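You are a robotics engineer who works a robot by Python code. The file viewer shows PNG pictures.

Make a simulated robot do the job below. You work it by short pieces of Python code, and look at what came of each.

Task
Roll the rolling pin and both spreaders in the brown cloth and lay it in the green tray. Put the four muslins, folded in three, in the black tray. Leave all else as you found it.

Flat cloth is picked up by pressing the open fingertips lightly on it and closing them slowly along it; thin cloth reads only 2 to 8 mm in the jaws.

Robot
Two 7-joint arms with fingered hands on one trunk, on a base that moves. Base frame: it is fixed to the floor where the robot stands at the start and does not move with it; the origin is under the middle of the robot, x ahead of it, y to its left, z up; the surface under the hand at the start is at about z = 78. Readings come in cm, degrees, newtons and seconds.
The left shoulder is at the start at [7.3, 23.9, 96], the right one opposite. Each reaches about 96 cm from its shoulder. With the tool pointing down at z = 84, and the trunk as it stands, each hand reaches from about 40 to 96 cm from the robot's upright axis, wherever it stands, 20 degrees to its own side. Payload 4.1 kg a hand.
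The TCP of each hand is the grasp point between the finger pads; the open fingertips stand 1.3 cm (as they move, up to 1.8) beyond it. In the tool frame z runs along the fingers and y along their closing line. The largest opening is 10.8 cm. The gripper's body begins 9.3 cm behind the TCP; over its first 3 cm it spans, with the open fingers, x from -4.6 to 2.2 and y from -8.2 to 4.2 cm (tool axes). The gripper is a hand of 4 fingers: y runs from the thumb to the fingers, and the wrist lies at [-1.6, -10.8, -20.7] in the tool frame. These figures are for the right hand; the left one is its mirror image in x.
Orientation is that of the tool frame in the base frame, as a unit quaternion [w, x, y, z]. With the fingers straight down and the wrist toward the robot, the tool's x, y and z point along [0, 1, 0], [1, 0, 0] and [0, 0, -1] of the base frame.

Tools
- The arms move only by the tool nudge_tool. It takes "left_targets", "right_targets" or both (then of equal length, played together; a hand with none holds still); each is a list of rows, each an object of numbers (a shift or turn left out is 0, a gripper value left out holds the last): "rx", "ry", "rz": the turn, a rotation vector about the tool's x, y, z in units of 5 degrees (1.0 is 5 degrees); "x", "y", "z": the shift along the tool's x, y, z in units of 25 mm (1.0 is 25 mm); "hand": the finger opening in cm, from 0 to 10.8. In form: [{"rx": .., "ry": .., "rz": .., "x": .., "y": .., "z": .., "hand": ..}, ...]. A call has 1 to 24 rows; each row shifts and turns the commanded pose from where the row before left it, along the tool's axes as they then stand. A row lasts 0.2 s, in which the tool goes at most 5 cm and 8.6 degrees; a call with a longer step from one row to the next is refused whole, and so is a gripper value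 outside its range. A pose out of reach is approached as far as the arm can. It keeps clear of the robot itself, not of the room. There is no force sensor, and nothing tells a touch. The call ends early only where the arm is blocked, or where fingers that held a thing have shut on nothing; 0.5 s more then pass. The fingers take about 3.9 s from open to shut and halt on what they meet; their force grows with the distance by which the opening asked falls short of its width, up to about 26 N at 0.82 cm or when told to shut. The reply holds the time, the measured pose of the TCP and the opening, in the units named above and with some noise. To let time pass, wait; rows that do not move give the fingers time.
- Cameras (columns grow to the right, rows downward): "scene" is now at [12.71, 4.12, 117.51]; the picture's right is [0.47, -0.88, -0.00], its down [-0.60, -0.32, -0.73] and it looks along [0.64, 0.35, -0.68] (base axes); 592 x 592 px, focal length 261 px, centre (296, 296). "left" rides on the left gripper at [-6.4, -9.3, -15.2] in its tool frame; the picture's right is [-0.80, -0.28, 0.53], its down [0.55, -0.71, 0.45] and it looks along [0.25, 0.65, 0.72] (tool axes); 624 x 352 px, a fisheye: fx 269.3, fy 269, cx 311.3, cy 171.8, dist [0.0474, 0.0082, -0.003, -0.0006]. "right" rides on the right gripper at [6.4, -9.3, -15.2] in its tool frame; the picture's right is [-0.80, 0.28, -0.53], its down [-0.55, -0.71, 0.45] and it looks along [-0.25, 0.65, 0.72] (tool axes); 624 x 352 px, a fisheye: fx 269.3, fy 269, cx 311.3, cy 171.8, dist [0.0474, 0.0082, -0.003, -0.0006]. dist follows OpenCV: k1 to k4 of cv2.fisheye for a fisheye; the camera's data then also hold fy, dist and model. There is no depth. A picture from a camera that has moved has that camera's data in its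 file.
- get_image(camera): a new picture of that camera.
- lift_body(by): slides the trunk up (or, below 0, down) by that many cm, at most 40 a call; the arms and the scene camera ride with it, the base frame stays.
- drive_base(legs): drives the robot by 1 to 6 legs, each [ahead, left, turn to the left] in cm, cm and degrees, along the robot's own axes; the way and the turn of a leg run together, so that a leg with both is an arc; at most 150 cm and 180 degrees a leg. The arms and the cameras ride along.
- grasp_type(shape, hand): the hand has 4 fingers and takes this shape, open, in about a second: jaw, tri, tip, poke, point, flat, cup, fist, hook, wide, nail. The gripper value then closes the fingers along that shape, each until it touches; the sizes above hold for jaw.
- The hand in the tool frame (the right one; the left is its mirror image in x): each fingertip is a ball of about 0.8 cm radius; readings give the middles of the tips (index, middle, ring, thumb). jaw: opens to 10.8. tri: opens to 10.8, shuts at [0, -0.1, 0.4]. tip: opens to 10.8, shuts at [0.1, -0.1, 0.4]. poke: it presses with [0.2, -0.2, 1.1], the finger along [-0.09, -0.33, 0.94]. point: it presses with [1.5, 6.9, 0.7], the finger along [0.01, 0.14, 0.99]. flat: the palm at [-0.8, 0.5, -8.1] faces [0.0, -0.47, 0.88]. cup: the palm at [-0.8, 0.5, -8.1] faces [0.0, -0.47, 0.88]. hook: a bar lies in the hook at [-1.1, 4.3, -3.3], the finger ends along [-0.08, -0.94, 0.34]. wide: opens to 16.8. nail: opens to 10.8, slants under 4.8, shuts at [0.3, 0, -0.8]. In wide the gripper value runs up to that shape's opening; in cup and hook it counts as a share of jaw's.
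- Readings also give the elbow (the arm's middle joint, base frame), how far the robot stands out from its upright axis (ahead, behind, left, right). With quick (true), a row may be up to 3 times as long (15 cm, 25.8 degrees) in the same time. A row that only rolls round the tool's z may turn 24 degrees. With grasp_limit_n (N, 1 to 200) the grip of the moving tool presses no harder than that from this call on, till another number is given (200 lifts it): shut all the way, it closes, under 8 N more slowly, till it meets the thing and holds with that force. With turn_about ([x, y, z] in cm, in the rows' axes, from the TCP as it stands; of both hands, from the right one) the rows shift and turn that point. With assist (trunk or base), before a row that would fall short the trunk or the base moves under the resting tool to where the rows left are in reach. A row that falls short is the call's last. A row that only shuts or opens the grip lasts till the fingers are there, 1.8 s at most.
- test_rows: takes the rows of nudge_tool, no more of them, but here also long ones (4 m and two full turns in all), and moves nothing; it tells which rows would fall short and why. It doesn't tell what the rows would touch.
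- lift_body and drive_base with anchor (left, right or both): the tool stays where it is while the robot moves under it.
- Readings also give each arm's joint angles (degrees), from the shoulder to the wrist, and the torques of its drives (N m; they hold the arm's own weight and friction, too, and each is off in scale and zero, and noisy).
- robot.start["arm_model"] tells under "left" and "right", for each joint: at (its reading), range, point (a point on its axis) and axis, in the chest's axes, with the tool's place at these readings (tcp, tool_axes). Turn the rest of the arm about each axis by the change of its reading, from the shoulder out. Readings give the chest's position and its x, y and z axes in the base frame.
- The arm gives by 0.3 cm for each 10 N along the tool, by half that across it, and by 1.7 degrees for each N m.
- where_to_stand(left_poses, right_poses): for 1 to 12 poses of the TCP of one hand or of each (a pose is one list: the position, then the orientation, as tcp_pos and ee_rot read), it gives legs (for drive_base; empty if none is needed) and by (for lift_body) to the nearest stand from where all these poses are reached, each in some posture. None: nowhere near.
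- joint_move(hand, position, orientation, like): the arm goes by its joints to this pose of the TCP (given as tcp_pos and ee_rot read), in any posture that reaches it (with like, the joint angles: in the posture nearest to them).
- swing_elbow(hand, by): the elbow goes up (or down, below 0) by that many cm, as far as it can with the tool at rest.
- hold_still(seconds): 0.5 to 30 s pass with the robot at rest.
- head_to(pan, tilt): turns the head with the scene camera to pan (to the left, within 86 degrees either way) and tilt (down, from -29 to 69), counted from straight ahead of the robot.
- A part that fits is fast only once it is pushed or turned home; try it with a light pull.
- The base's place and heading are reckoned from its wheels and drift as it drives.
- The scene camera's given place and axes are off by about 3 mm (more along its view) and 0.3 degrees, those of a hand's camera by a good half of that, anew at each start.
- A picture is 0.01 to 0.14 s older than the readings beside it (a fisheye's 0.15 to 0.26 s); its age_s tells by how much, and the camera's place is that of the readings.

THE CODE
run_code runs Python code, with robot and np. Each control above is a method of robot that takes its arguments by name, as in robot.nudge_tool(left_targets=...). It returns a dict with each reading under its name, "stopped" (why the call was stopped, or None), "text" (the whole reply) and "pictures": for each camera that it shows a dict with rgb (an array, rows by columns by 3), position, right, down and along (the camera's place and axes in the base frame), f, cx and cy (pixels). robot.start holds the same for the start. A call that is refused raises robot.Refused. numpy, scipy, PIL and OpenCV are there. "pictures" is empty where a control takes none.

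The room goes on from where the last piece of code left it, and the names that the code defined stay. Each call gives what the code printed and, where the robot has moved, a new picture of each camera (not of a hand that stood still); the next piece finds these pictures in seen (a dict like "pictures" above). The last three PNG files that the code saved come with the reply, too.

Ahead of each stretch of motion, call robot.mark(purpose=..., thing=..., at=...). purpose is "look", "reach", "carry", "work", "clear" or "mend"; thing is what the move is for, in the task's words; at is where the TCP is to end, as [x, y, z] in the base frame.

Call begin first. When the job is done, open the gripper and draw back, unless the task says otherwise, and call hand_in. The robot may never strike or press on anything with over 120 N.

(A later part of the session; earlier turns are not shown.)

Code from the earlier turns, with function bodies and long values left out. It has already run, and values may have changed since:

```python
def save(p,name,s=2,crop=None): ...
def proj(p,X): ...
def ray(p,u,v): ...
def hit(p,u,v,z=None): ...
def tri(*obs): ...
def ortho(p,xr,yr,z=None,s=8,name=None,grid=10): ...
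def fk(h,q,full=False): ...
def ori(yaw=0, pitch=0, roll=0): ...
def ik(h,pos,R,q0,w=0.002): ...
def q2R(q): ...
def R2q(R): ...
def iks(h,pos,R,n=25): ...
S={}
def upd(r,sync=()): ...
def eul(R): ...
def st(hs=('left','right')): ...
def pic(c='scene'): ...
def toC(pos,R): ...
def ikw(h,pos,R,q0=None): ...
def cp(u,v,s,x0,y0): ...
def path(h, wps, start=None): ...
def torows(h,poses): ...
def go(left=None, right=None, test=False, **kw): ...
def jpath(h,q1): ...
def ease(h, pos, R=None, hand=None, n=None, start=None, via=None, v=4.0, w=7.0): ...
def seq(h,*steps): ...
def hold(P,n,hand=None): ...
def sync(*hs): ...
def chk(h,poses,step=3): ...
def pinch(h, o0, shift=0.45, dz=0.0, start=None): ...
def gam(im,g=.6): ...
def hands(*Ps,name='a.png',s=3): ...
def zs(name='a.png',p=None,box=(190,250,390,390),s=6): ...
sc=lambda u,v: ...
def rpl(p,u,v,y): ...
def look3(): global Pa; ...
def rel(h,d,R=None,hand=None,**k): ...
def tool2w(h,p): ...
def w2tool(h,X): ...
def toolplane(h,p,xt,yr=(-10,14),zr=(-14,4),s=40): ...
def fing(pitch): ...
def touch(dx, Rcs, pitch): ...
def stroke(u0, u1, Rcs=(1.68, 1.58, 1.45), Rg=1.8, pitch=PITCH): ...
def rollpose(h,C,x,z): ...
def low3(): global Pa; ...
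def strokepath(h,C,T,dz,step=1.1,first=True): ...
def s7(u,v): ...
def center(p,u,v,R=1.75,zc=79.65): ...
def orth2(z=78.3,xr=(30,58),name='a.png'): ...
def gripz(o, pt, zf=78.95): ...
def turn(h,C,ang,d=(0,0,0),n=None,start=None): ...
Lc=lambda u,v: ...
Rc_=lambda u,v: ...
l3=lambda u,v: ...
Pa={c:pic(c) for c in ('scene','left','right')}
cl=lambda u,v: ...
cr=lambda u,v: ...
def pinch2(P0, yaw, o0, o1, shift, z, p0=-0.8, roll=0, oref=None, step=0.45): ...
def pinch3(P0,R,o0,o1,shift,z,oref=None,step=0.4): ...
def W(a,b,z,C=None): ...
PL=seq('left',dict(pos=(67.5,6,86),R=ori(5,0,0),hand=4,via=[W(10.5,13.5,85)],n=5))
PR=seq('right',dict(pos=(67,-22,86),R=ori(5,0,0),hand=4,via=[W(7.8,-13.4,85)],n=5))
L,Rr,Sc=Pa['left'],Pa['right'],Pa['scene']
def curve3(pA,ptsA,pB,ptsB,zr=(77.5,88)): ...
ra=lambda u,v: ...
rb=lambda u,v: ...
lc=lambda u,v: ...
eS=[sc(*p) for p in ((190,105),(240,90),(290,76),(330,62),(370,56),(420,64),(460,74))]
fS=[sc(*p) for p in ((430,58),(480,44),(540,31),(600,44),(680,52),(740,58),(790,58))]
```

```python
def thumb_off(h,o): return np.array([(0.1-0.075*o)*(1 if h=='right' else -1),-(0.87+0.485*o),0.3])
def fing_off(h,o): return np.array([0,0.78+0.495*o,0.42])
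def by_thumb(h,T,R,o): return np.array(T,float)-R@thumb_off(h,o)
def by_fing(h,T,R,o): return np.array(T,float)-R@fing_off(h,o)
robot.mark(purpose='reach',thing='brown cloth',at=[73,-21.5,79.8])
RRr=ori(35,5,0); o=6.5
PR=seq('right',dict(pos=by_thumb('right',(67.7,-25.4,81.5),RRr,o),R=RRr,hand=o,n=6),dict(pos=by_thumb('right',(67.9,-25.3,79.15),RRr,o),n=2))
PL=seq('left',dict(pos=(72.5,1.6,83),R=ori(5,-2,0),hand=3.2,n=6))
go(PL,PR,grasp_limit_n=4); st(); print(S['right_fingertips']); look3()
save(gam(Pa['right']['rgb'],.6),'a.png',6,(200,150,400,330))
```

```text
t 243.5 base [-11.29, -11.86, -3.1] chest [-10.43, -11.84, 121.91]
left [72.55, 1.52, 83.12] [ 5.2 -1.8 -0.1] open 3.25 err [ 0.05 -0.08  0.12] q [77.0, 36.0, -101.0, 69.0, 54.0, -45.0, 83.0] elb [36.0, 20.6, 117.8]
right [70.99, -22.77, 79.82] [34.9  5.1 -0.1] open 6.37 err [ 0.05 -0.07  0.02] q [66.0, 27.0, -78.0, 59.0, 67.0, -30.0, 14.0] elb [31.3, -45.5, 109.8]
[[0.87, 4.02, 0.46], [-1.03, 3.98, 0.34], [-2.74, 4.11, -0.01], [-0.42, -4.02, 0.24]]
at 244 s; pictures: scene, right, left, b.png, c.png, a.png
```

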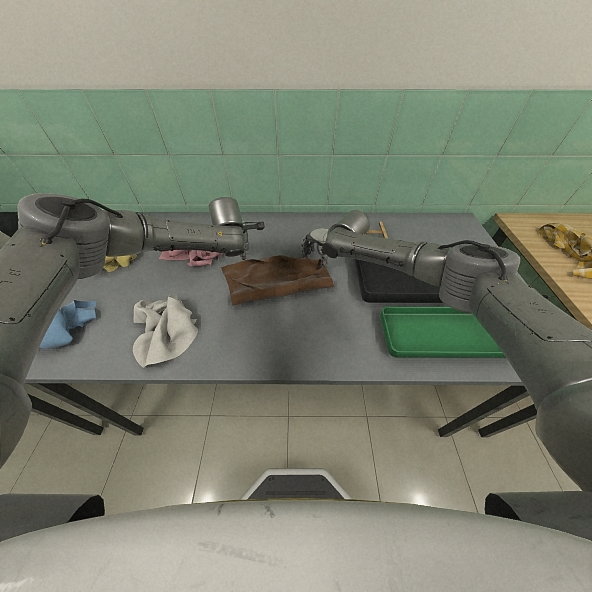

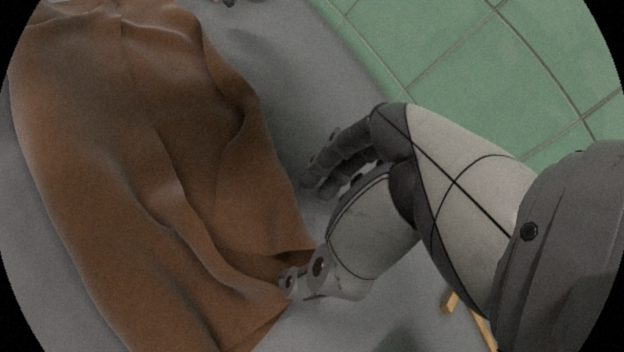

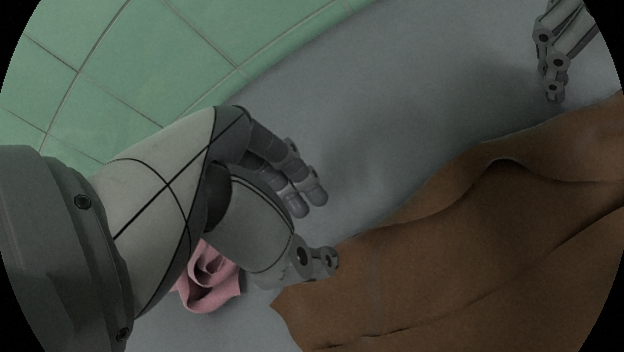

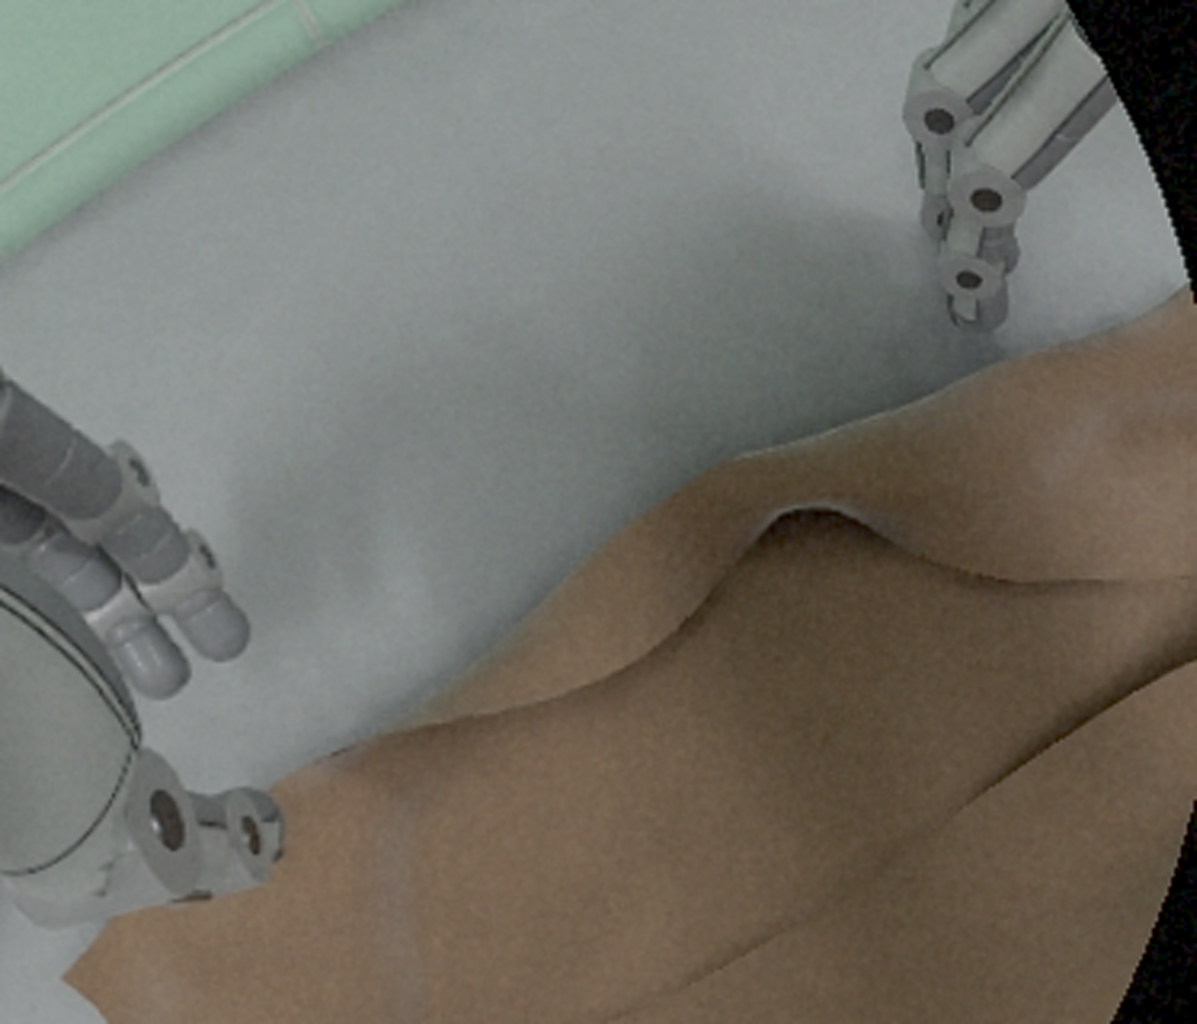

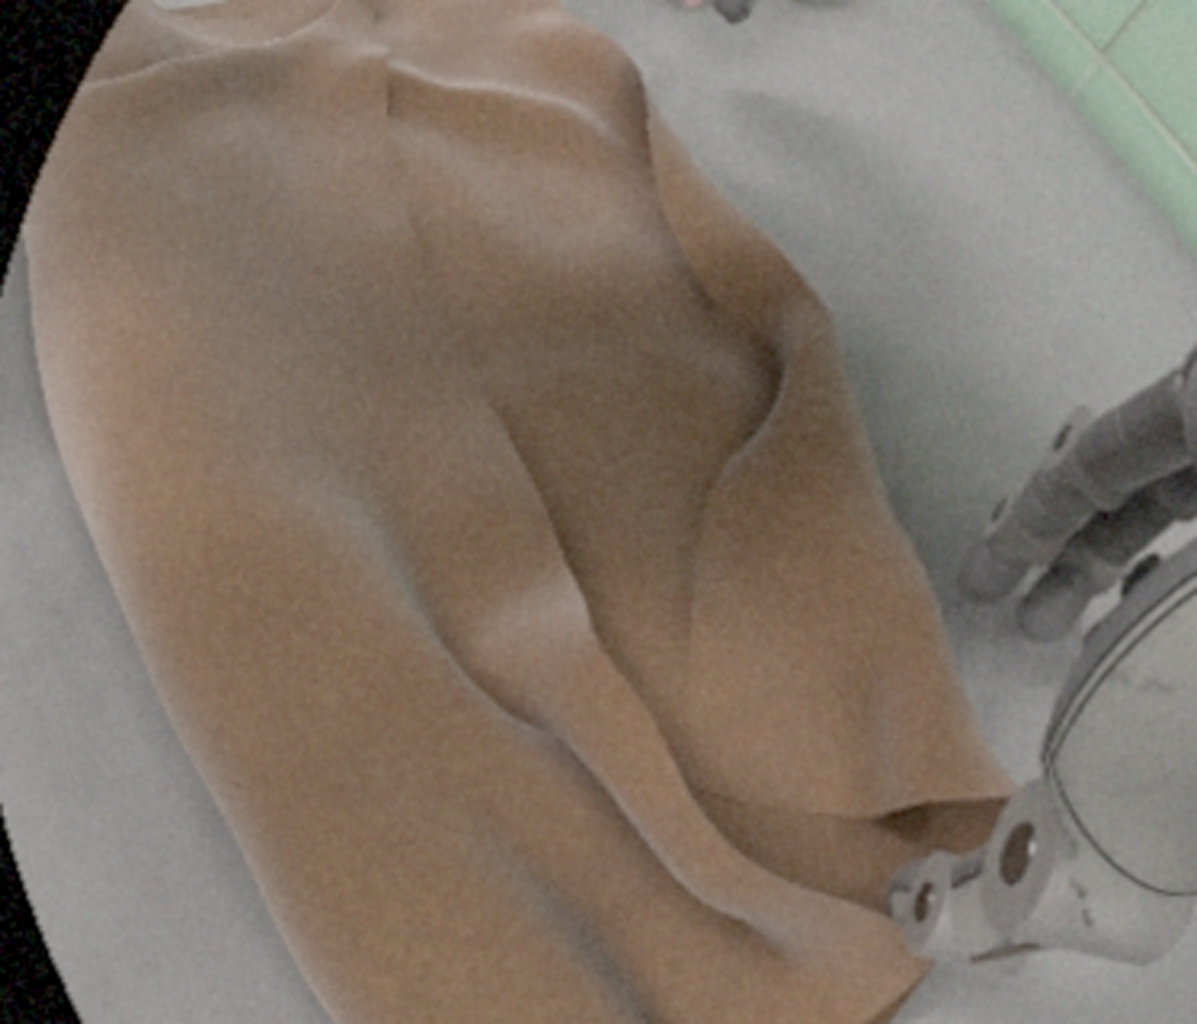

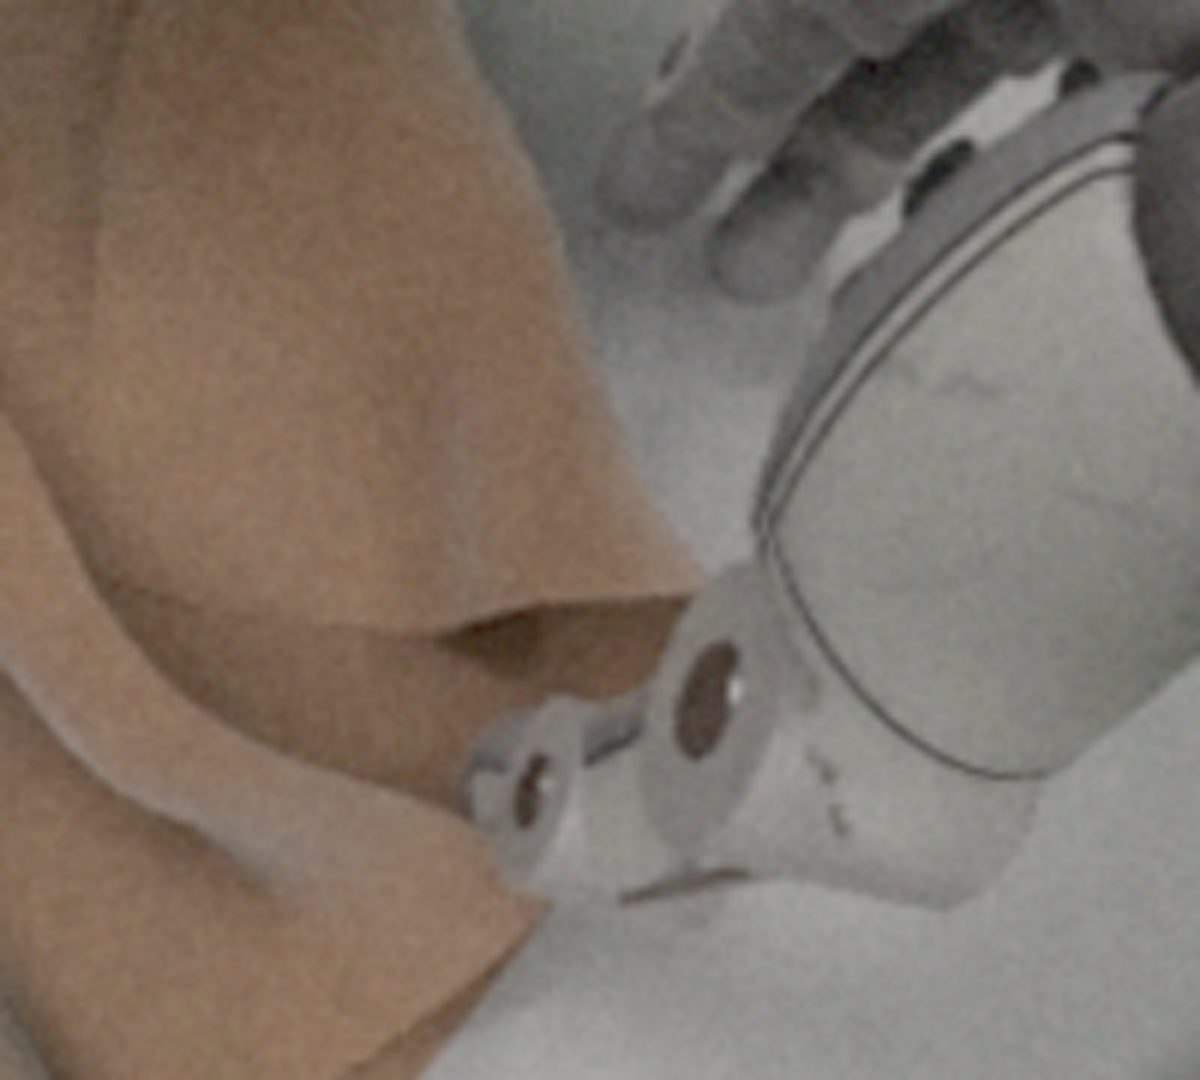

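```python
robot.mark(purpose='work',thing='brown cloth',at=[75,-19.5,80.3])
PR=seq('right',dict(pos=by_thumb('right',(70.0,-24.0,79.05),RRr,o),n=3),dict(pos=by_thumb('right',(72.3,-22.0,79.15),RRr,o),n=3))
go(right=PR); st(['right']); Pa={c:pic(c) for c in ('scene','left','right')}
save(gam(Pa['right']['rgb'],.6),'a.png',5,(160,150,400,352)); save(gam(Pa['left']['rgb'],.6),'b.png',7,(464,30,624,210)); zs('c.png',Pa['scene'],(280,235,350,295),14)
```

```text
t 245.3 base [-11.3, -11.86, -3.1] chest [-10.43, -11.8, 122.01]
right [75.14, -19.79, 79.7] [35.  5.  0.] open 6.42 err [-0.2  -0.39 -0.1 ] q [72.0, 8.0, -69.0, 21.0, 92.0, -33.0, -21.0] elb [32.9, -31.9, 111.1]
at 245 s; pictures: scene, right, a.png, b.png, c.png
```

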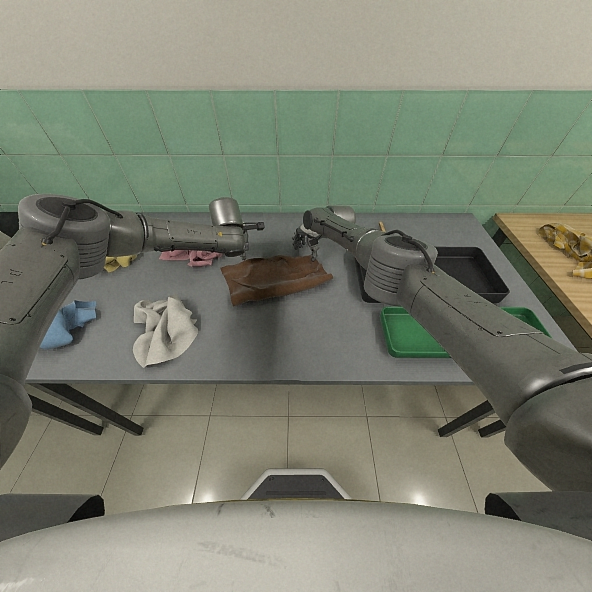

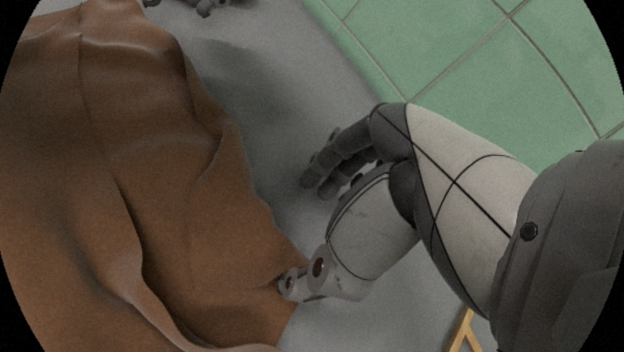

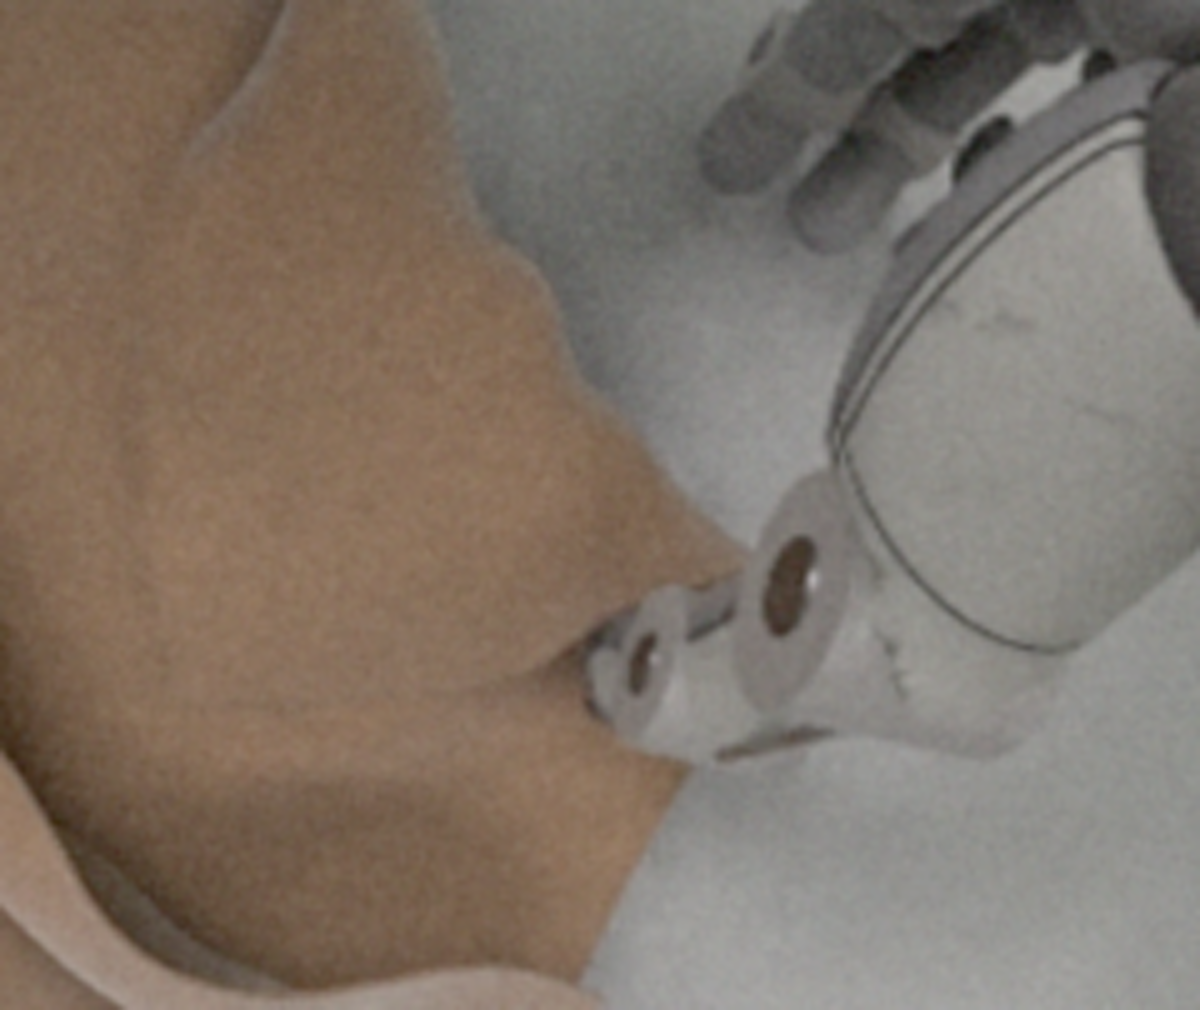

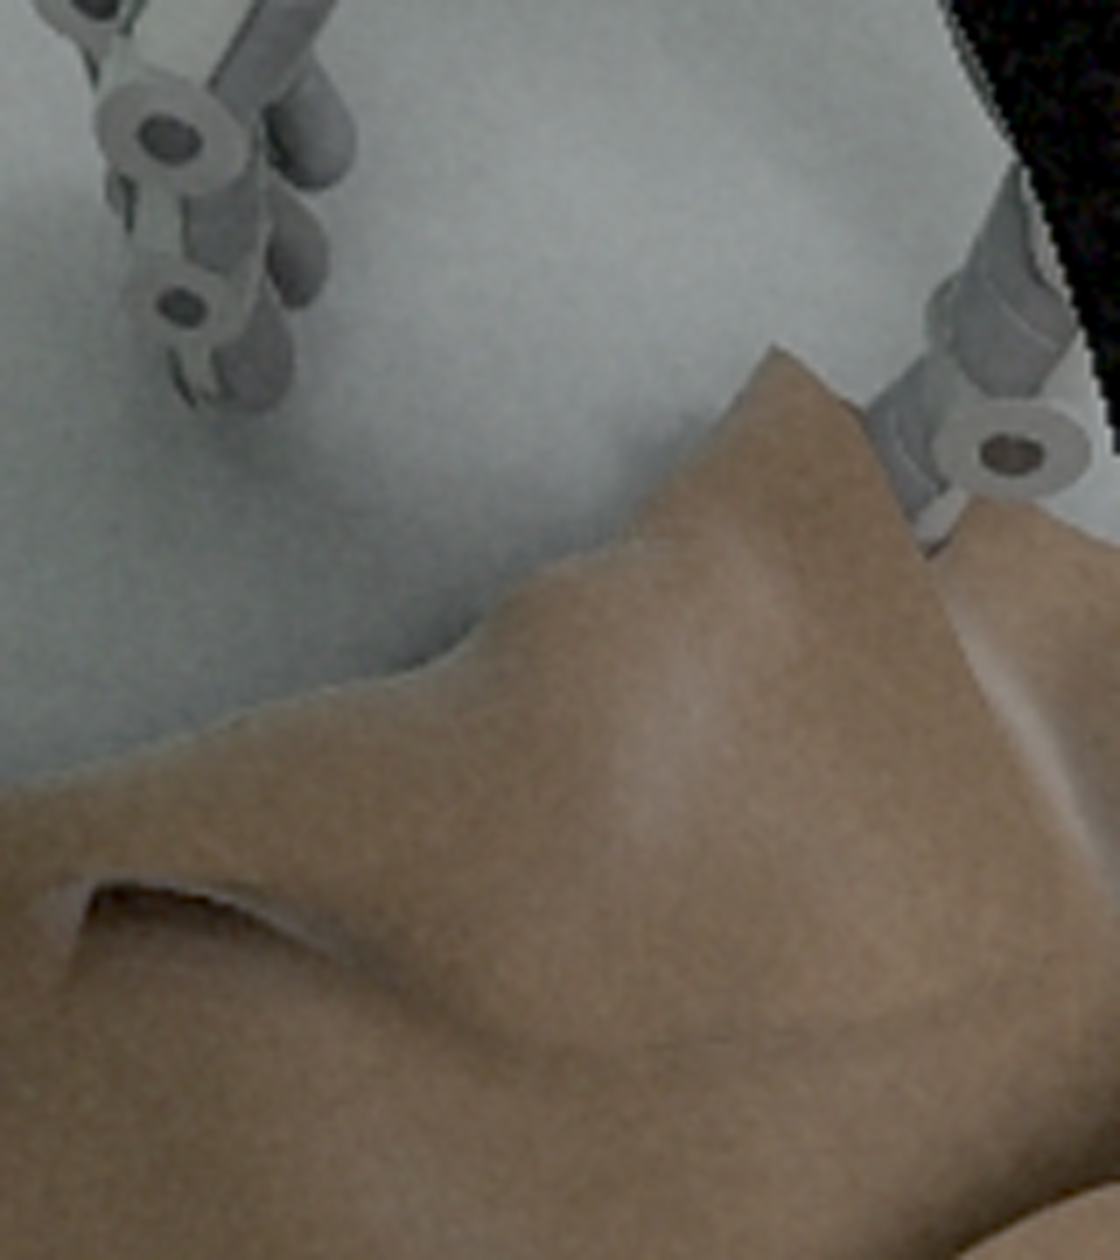

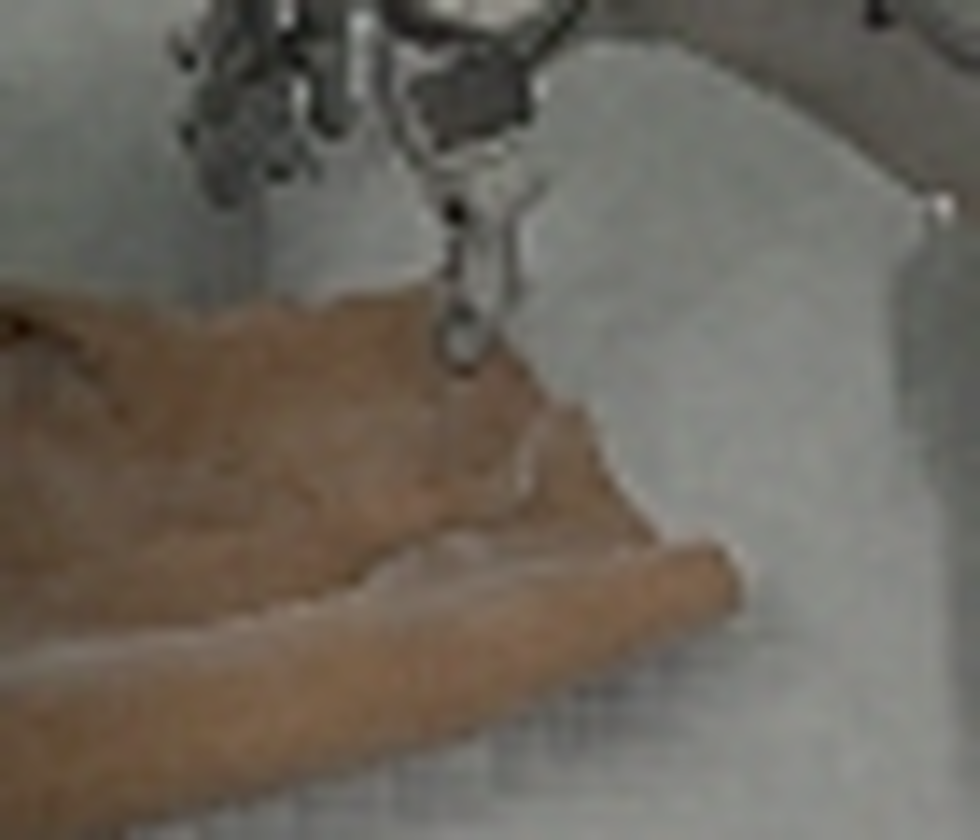

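```python
orth2(z=78.5,xr=(54,80),name='a.png')
L,Rr,Sc=Pa['left'],Pa['right'],Pa['scene']
print('peak',tri((L,*cp(778,347,7,464,30)),(Sc,*cp(445,285,14,280,235))))
R=q2R(S['right_ee_rot']); print([(np.array(S['right_tcp_pos'])+R@np.array(t)).round(1) for t in S['right_fingertips']])
```

```text
peak (array([ 73.97, -21.9 ,  79.56]), [0.46, 0.46])
[array([ 78. , -16.8,  79.6]), array([ 79. , -18.3,  79.7]), array([ 80.1, -19.7,  80.1]), array([ 72. , -22.4,  79. ])]
at 245 s; pictures: a.png
```

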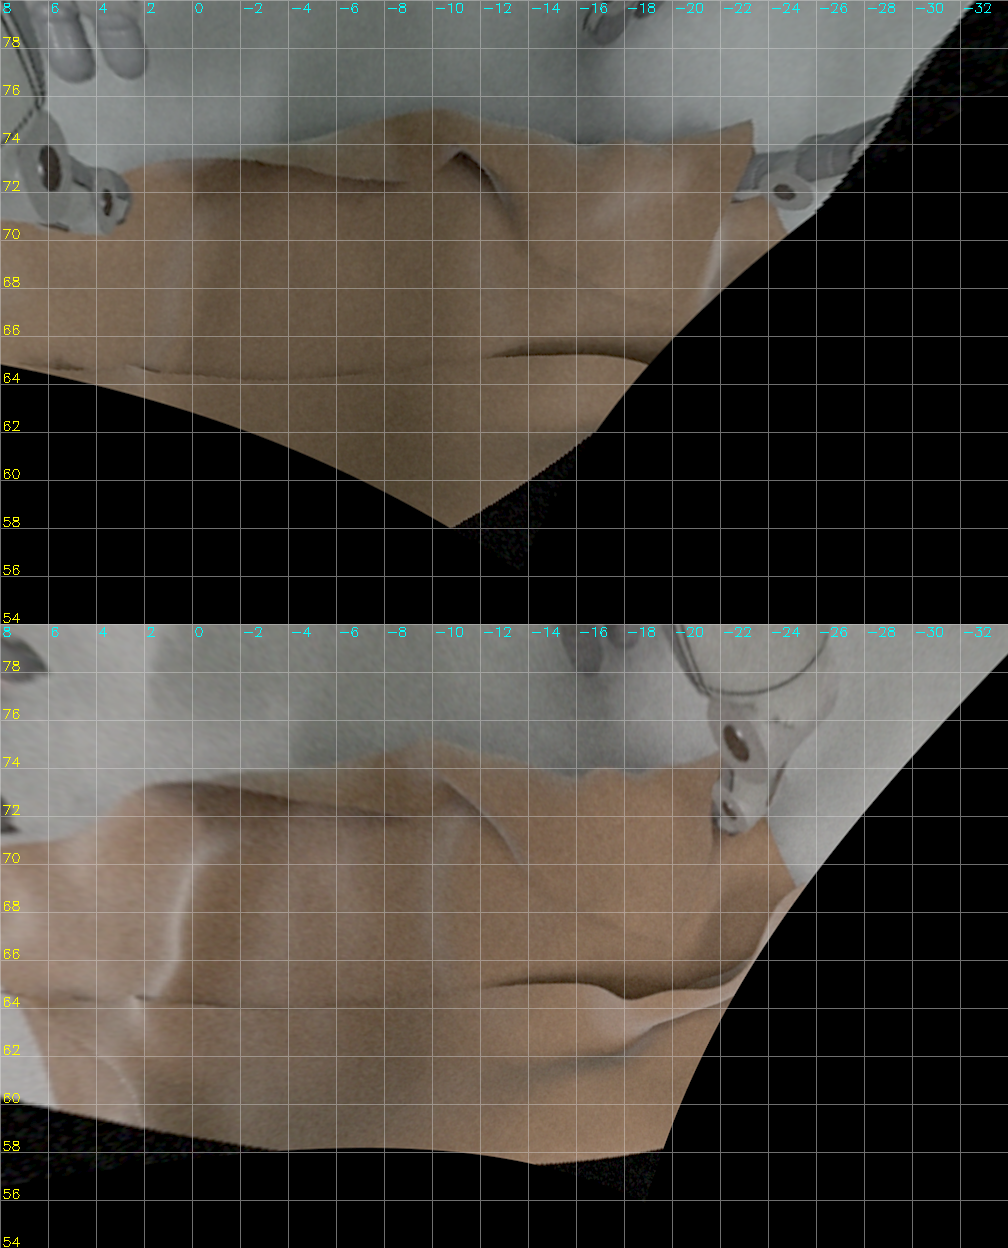

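```python
robot.mark(purpose='reach',thing='brown cloth',at=[68.3,-18.3,79.5])
PR=seq('right',rel('right',(-0.8,-1.5,0.6),n=1),dict(pos=(71,-20,84),R=ori(15,0,0),hand=2.5,n=5),dict(pos=(68.3,-18.3,82),R=ori(8,-4,0),hand=0,n=4))
go(right=PR)
r=upd(robot.drive_base(legs=[[9,0,0]],anchor='both'),('left','right')); st()
look3(); orth2(z=78.5,xr=(54,80),name='c.png')
```

```text
t 251.2 base [-1.69, -12.52, -3.0] chest [-1.29, -12.27, 121.99]
left [72.72, 1.53, 83.14] [ 5.1 -1.8 -0.1] open 3.25 err [0. 0. 0.] q [75.0, 46.0, -102.0, 93.0, 40.0, -53.0, 98.0] elb [43.1, 26.7, 119.2]
right [67.91, -18.85, 82.02] [ 7.8 -4.1  0.1] open 0.0 err [0. 0. 0.] q [55.0, 28.0, -67.0, 90.0, 31.0, -70.0, 64.0] elb [37.0, -48.4, 104.1]
at 251 s; pictures: scene, right, a.png, b.png, c.png
```

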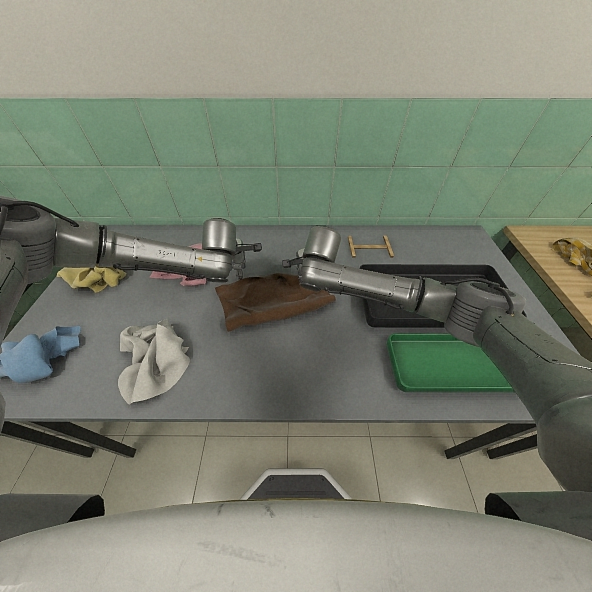

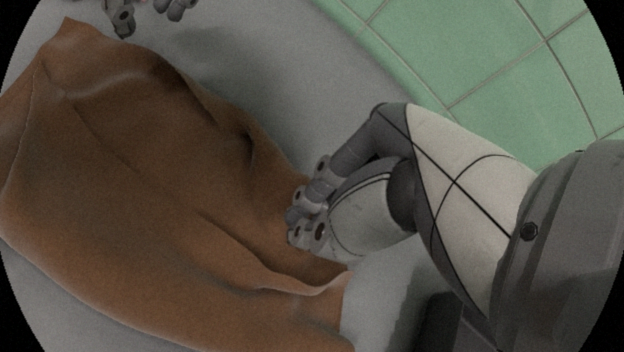

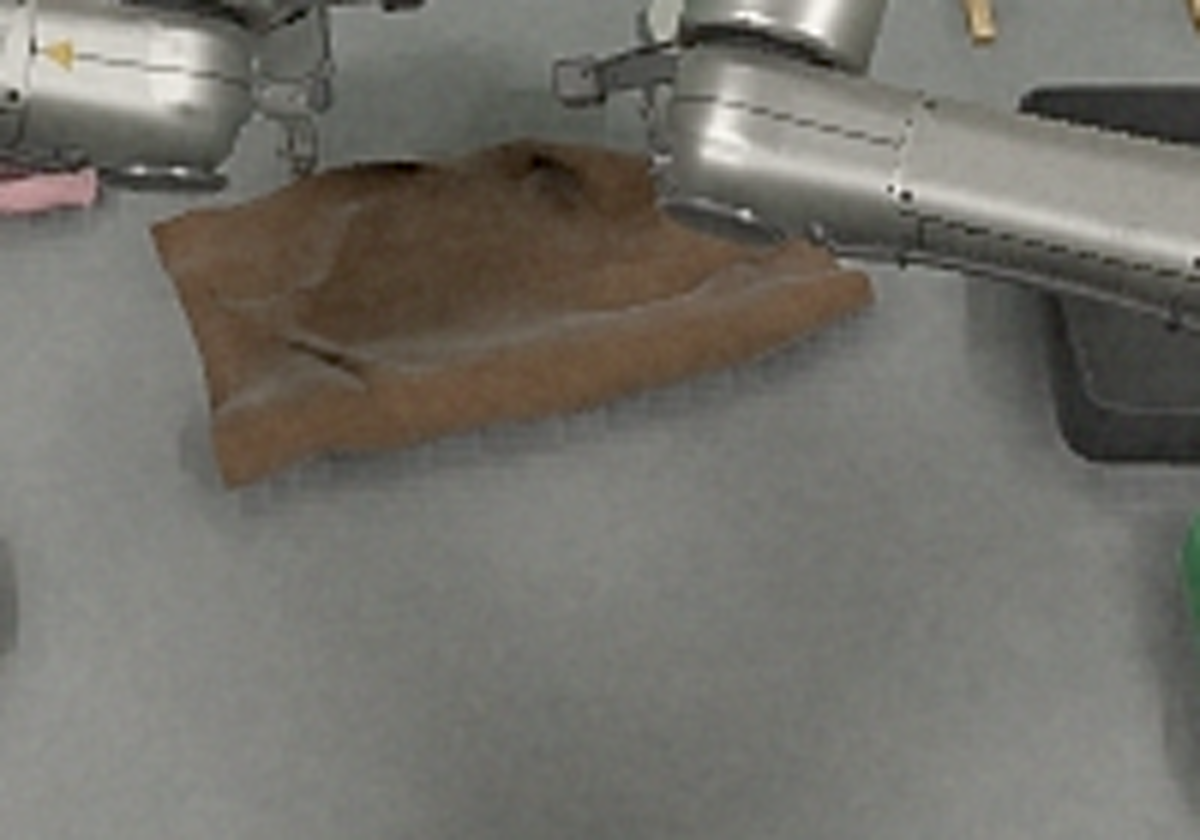

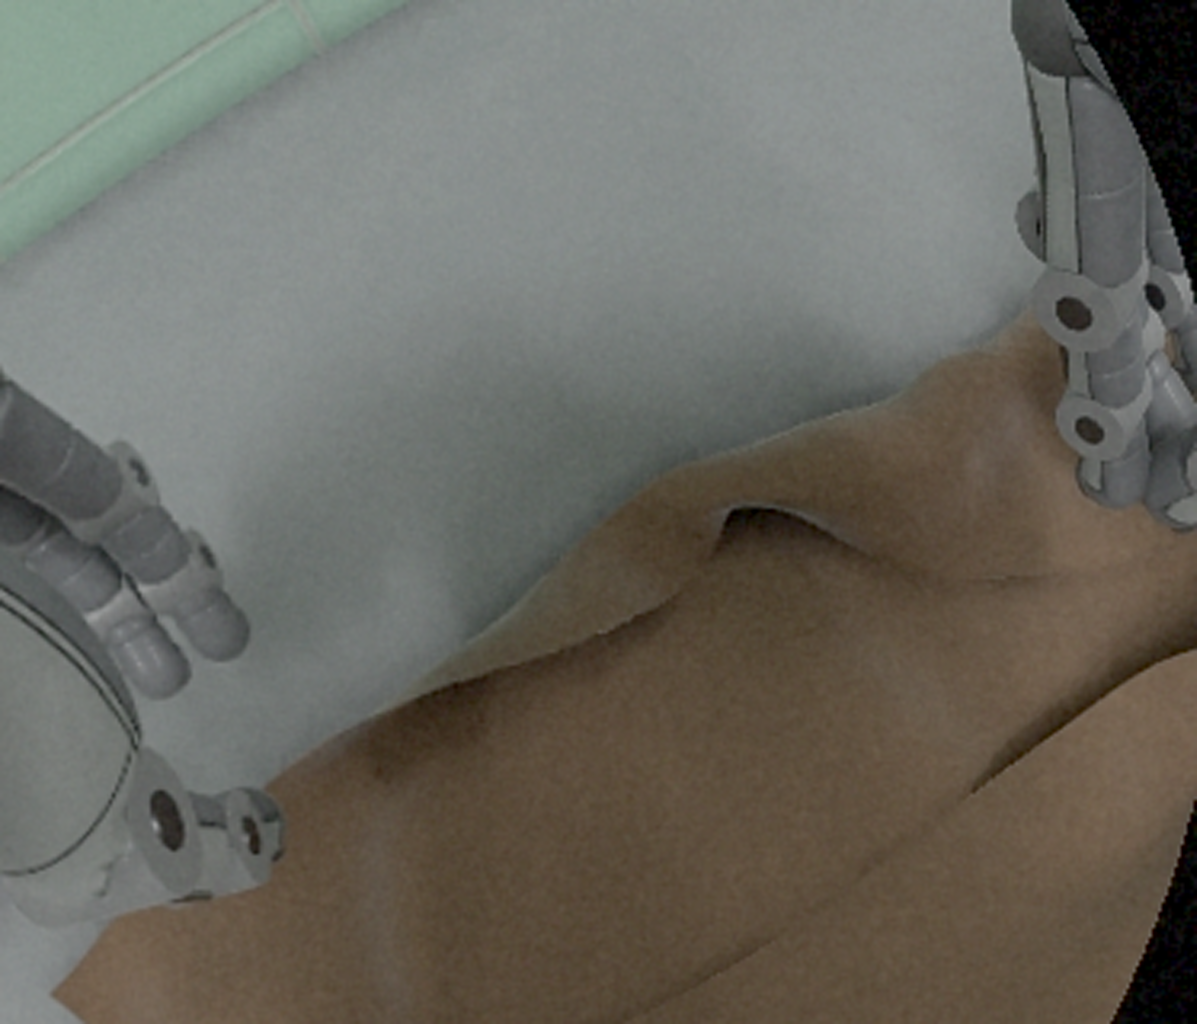

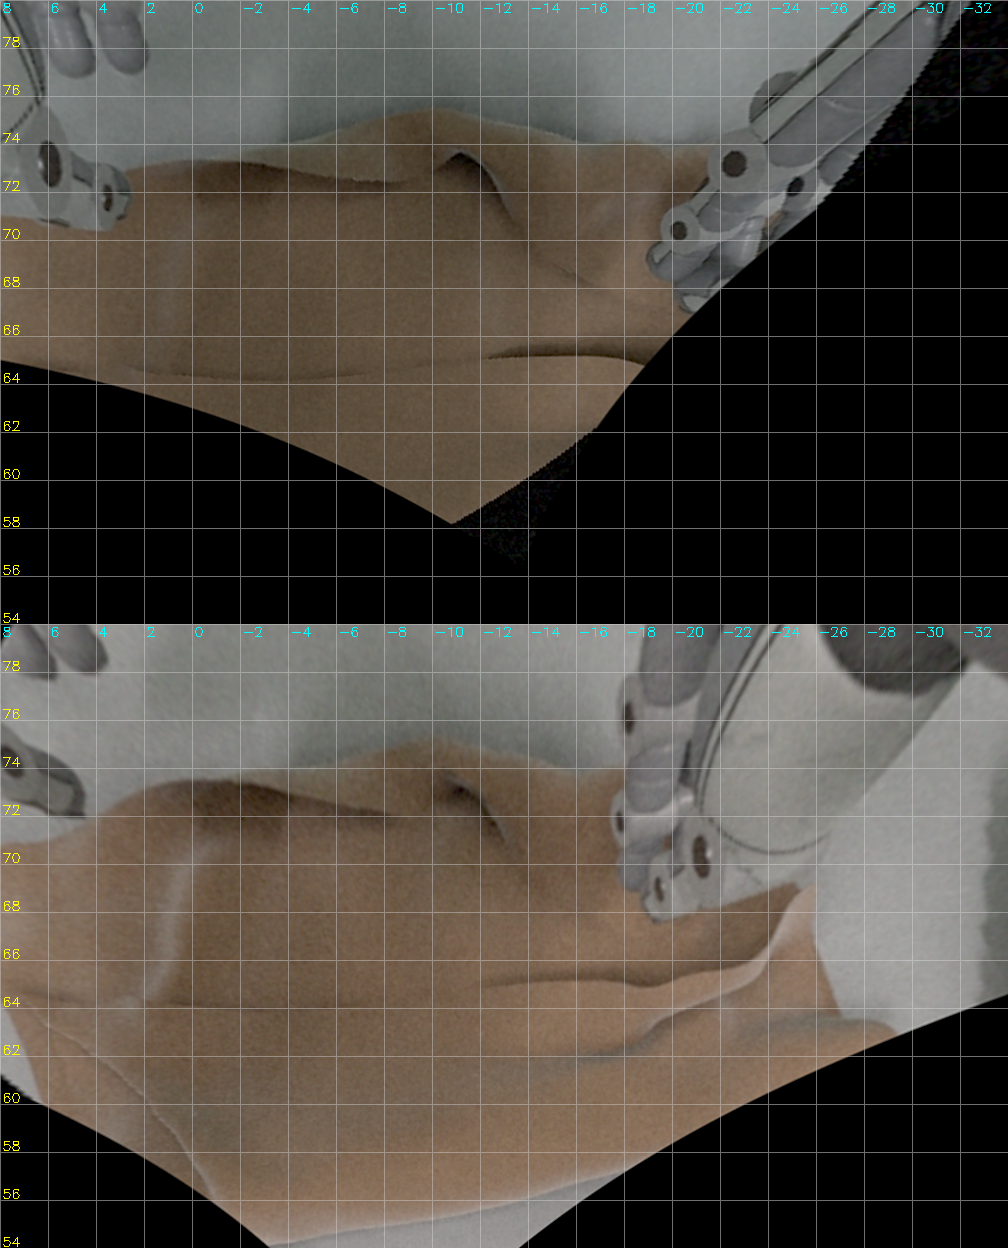

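```python
robot.mark(purpose='work',thing='brown cloth',at=[80,-19,79.5])
PR=seq('right',dict(pos=(69.0,-18.6,79.5),R=ori(5,-6,0),n=3),dict(pos=(72.5,-18.6,79.5),n=3))
go(right=PR); st(['right']); print(S['right_fingertips']); look3(); orth2(z=78.5,xr=(54,80),name='c.png')
```

```text
t 252.7 base [-1.7, -12.51, -3.0] chest [-1.23, -12.24, 121.99]
right [72.59, -18.55, 79.47] [ 5.3 -5.9 -0.1] open 0.0 err [ 0.09  0.05 -0.03] q [58.0, 22.0, -67.0, 74.0, 35.0, -64.0, 60.0] elb [38.5, -43.9, 104.5]
[[0.72, 0.16, 0.42], [-0.97, 0.18, 0.42], [-2.78, 0.03, 0.14], [0.1, -0.73, 0.23]]
at 253 s; pictures: scene, right, a.png, b.png, c.png
```

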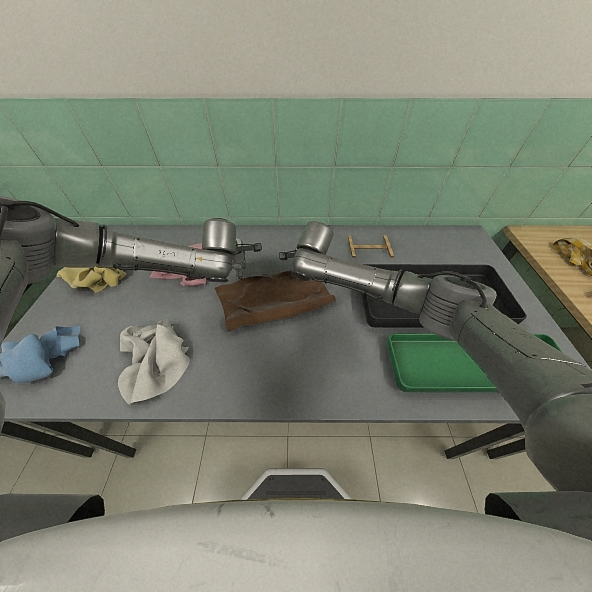

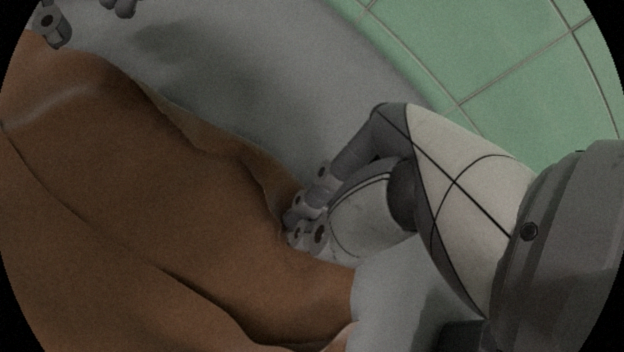

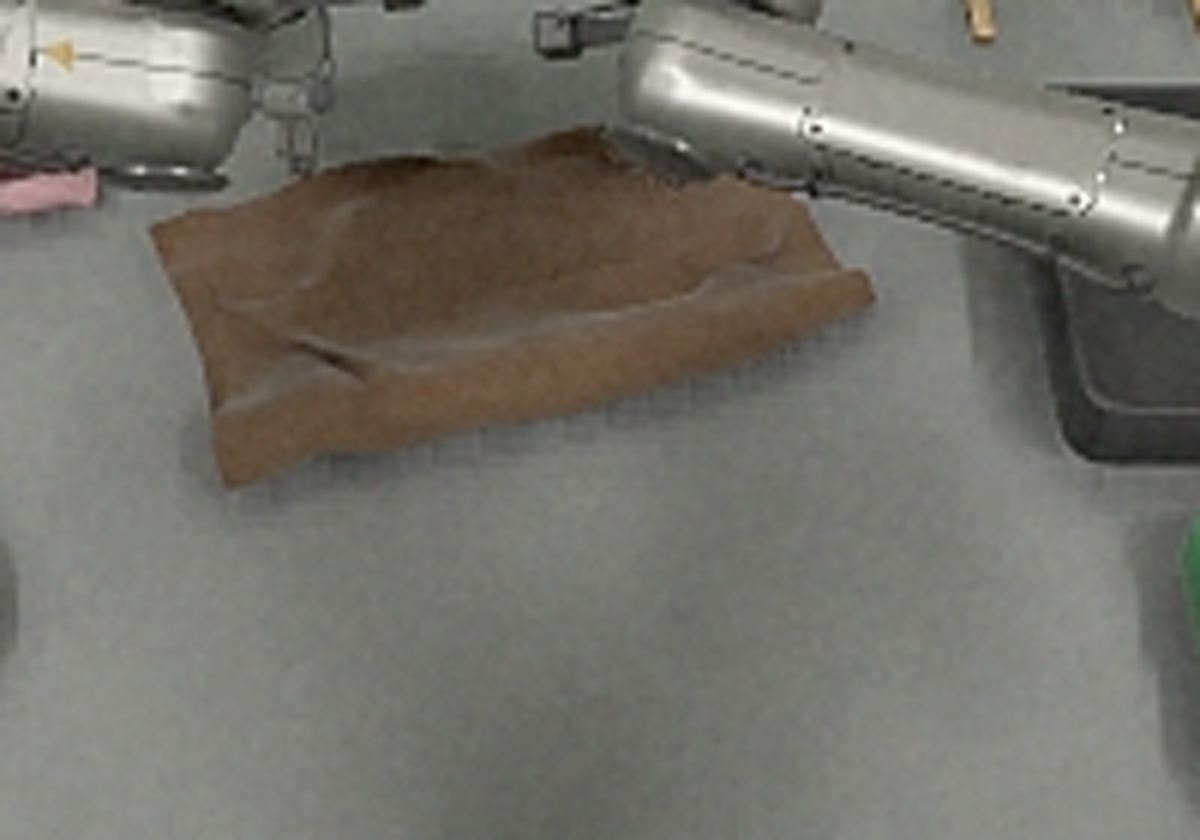

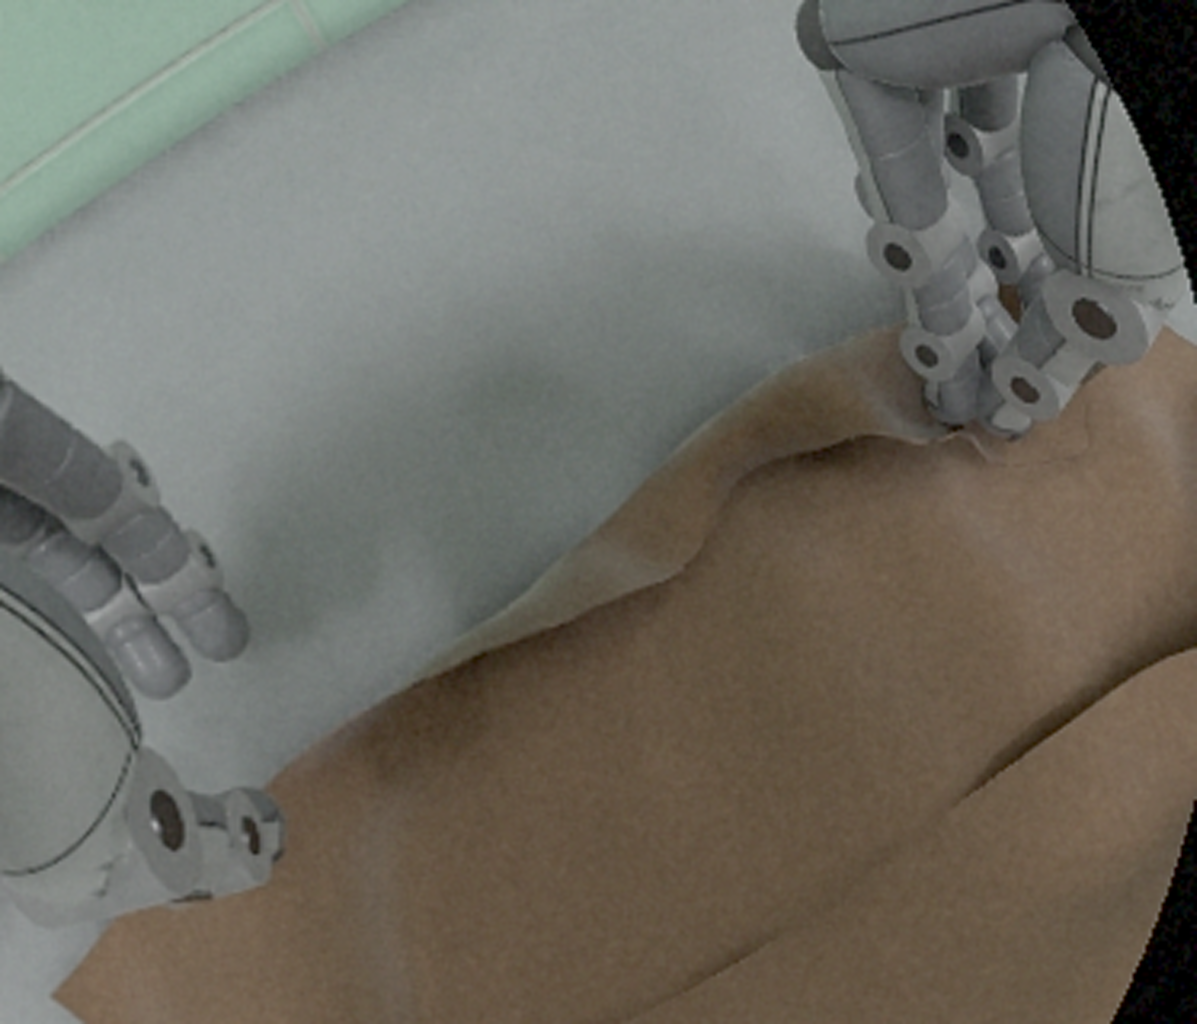

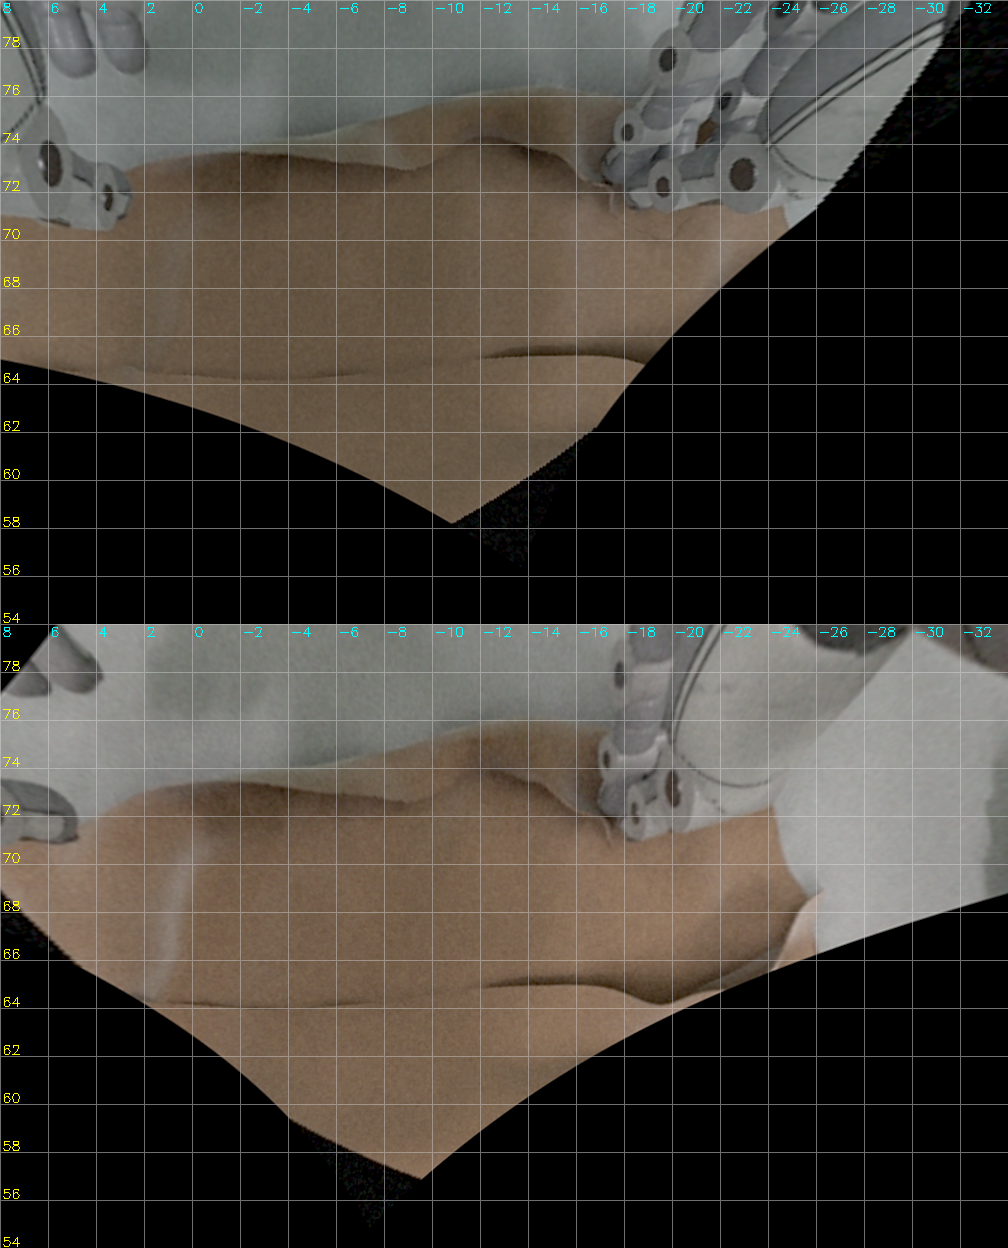

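```python
PR=seq('right',dict(pos=(76.6,-19.2,79.5),n=3),dict(pos=(76.9,-19.3,82.5),R=ori(5,-2,0),hand=3.4,n=3))
go(right=PR); st(['right']); look3(); orth2(z=78.5,xr=(58,84),name='a.png')
```

```text
t 256.8 base [-1.7, -12.51, -3.0] chest [-1.24, -12.27, 121.95]
right [76.92, -19.28, 82.47] [ 5.  -1.9  0. ] open 3.34 err [ 0.02  0.02 -0.03] q [61.0, 21.0, -67.0, 68.0, 36.0, -60.0, 58.0] elb [39.8, -43.0, 106.5]
at 257 s; pictures: scene, right, b.png, c.png, a.png
```

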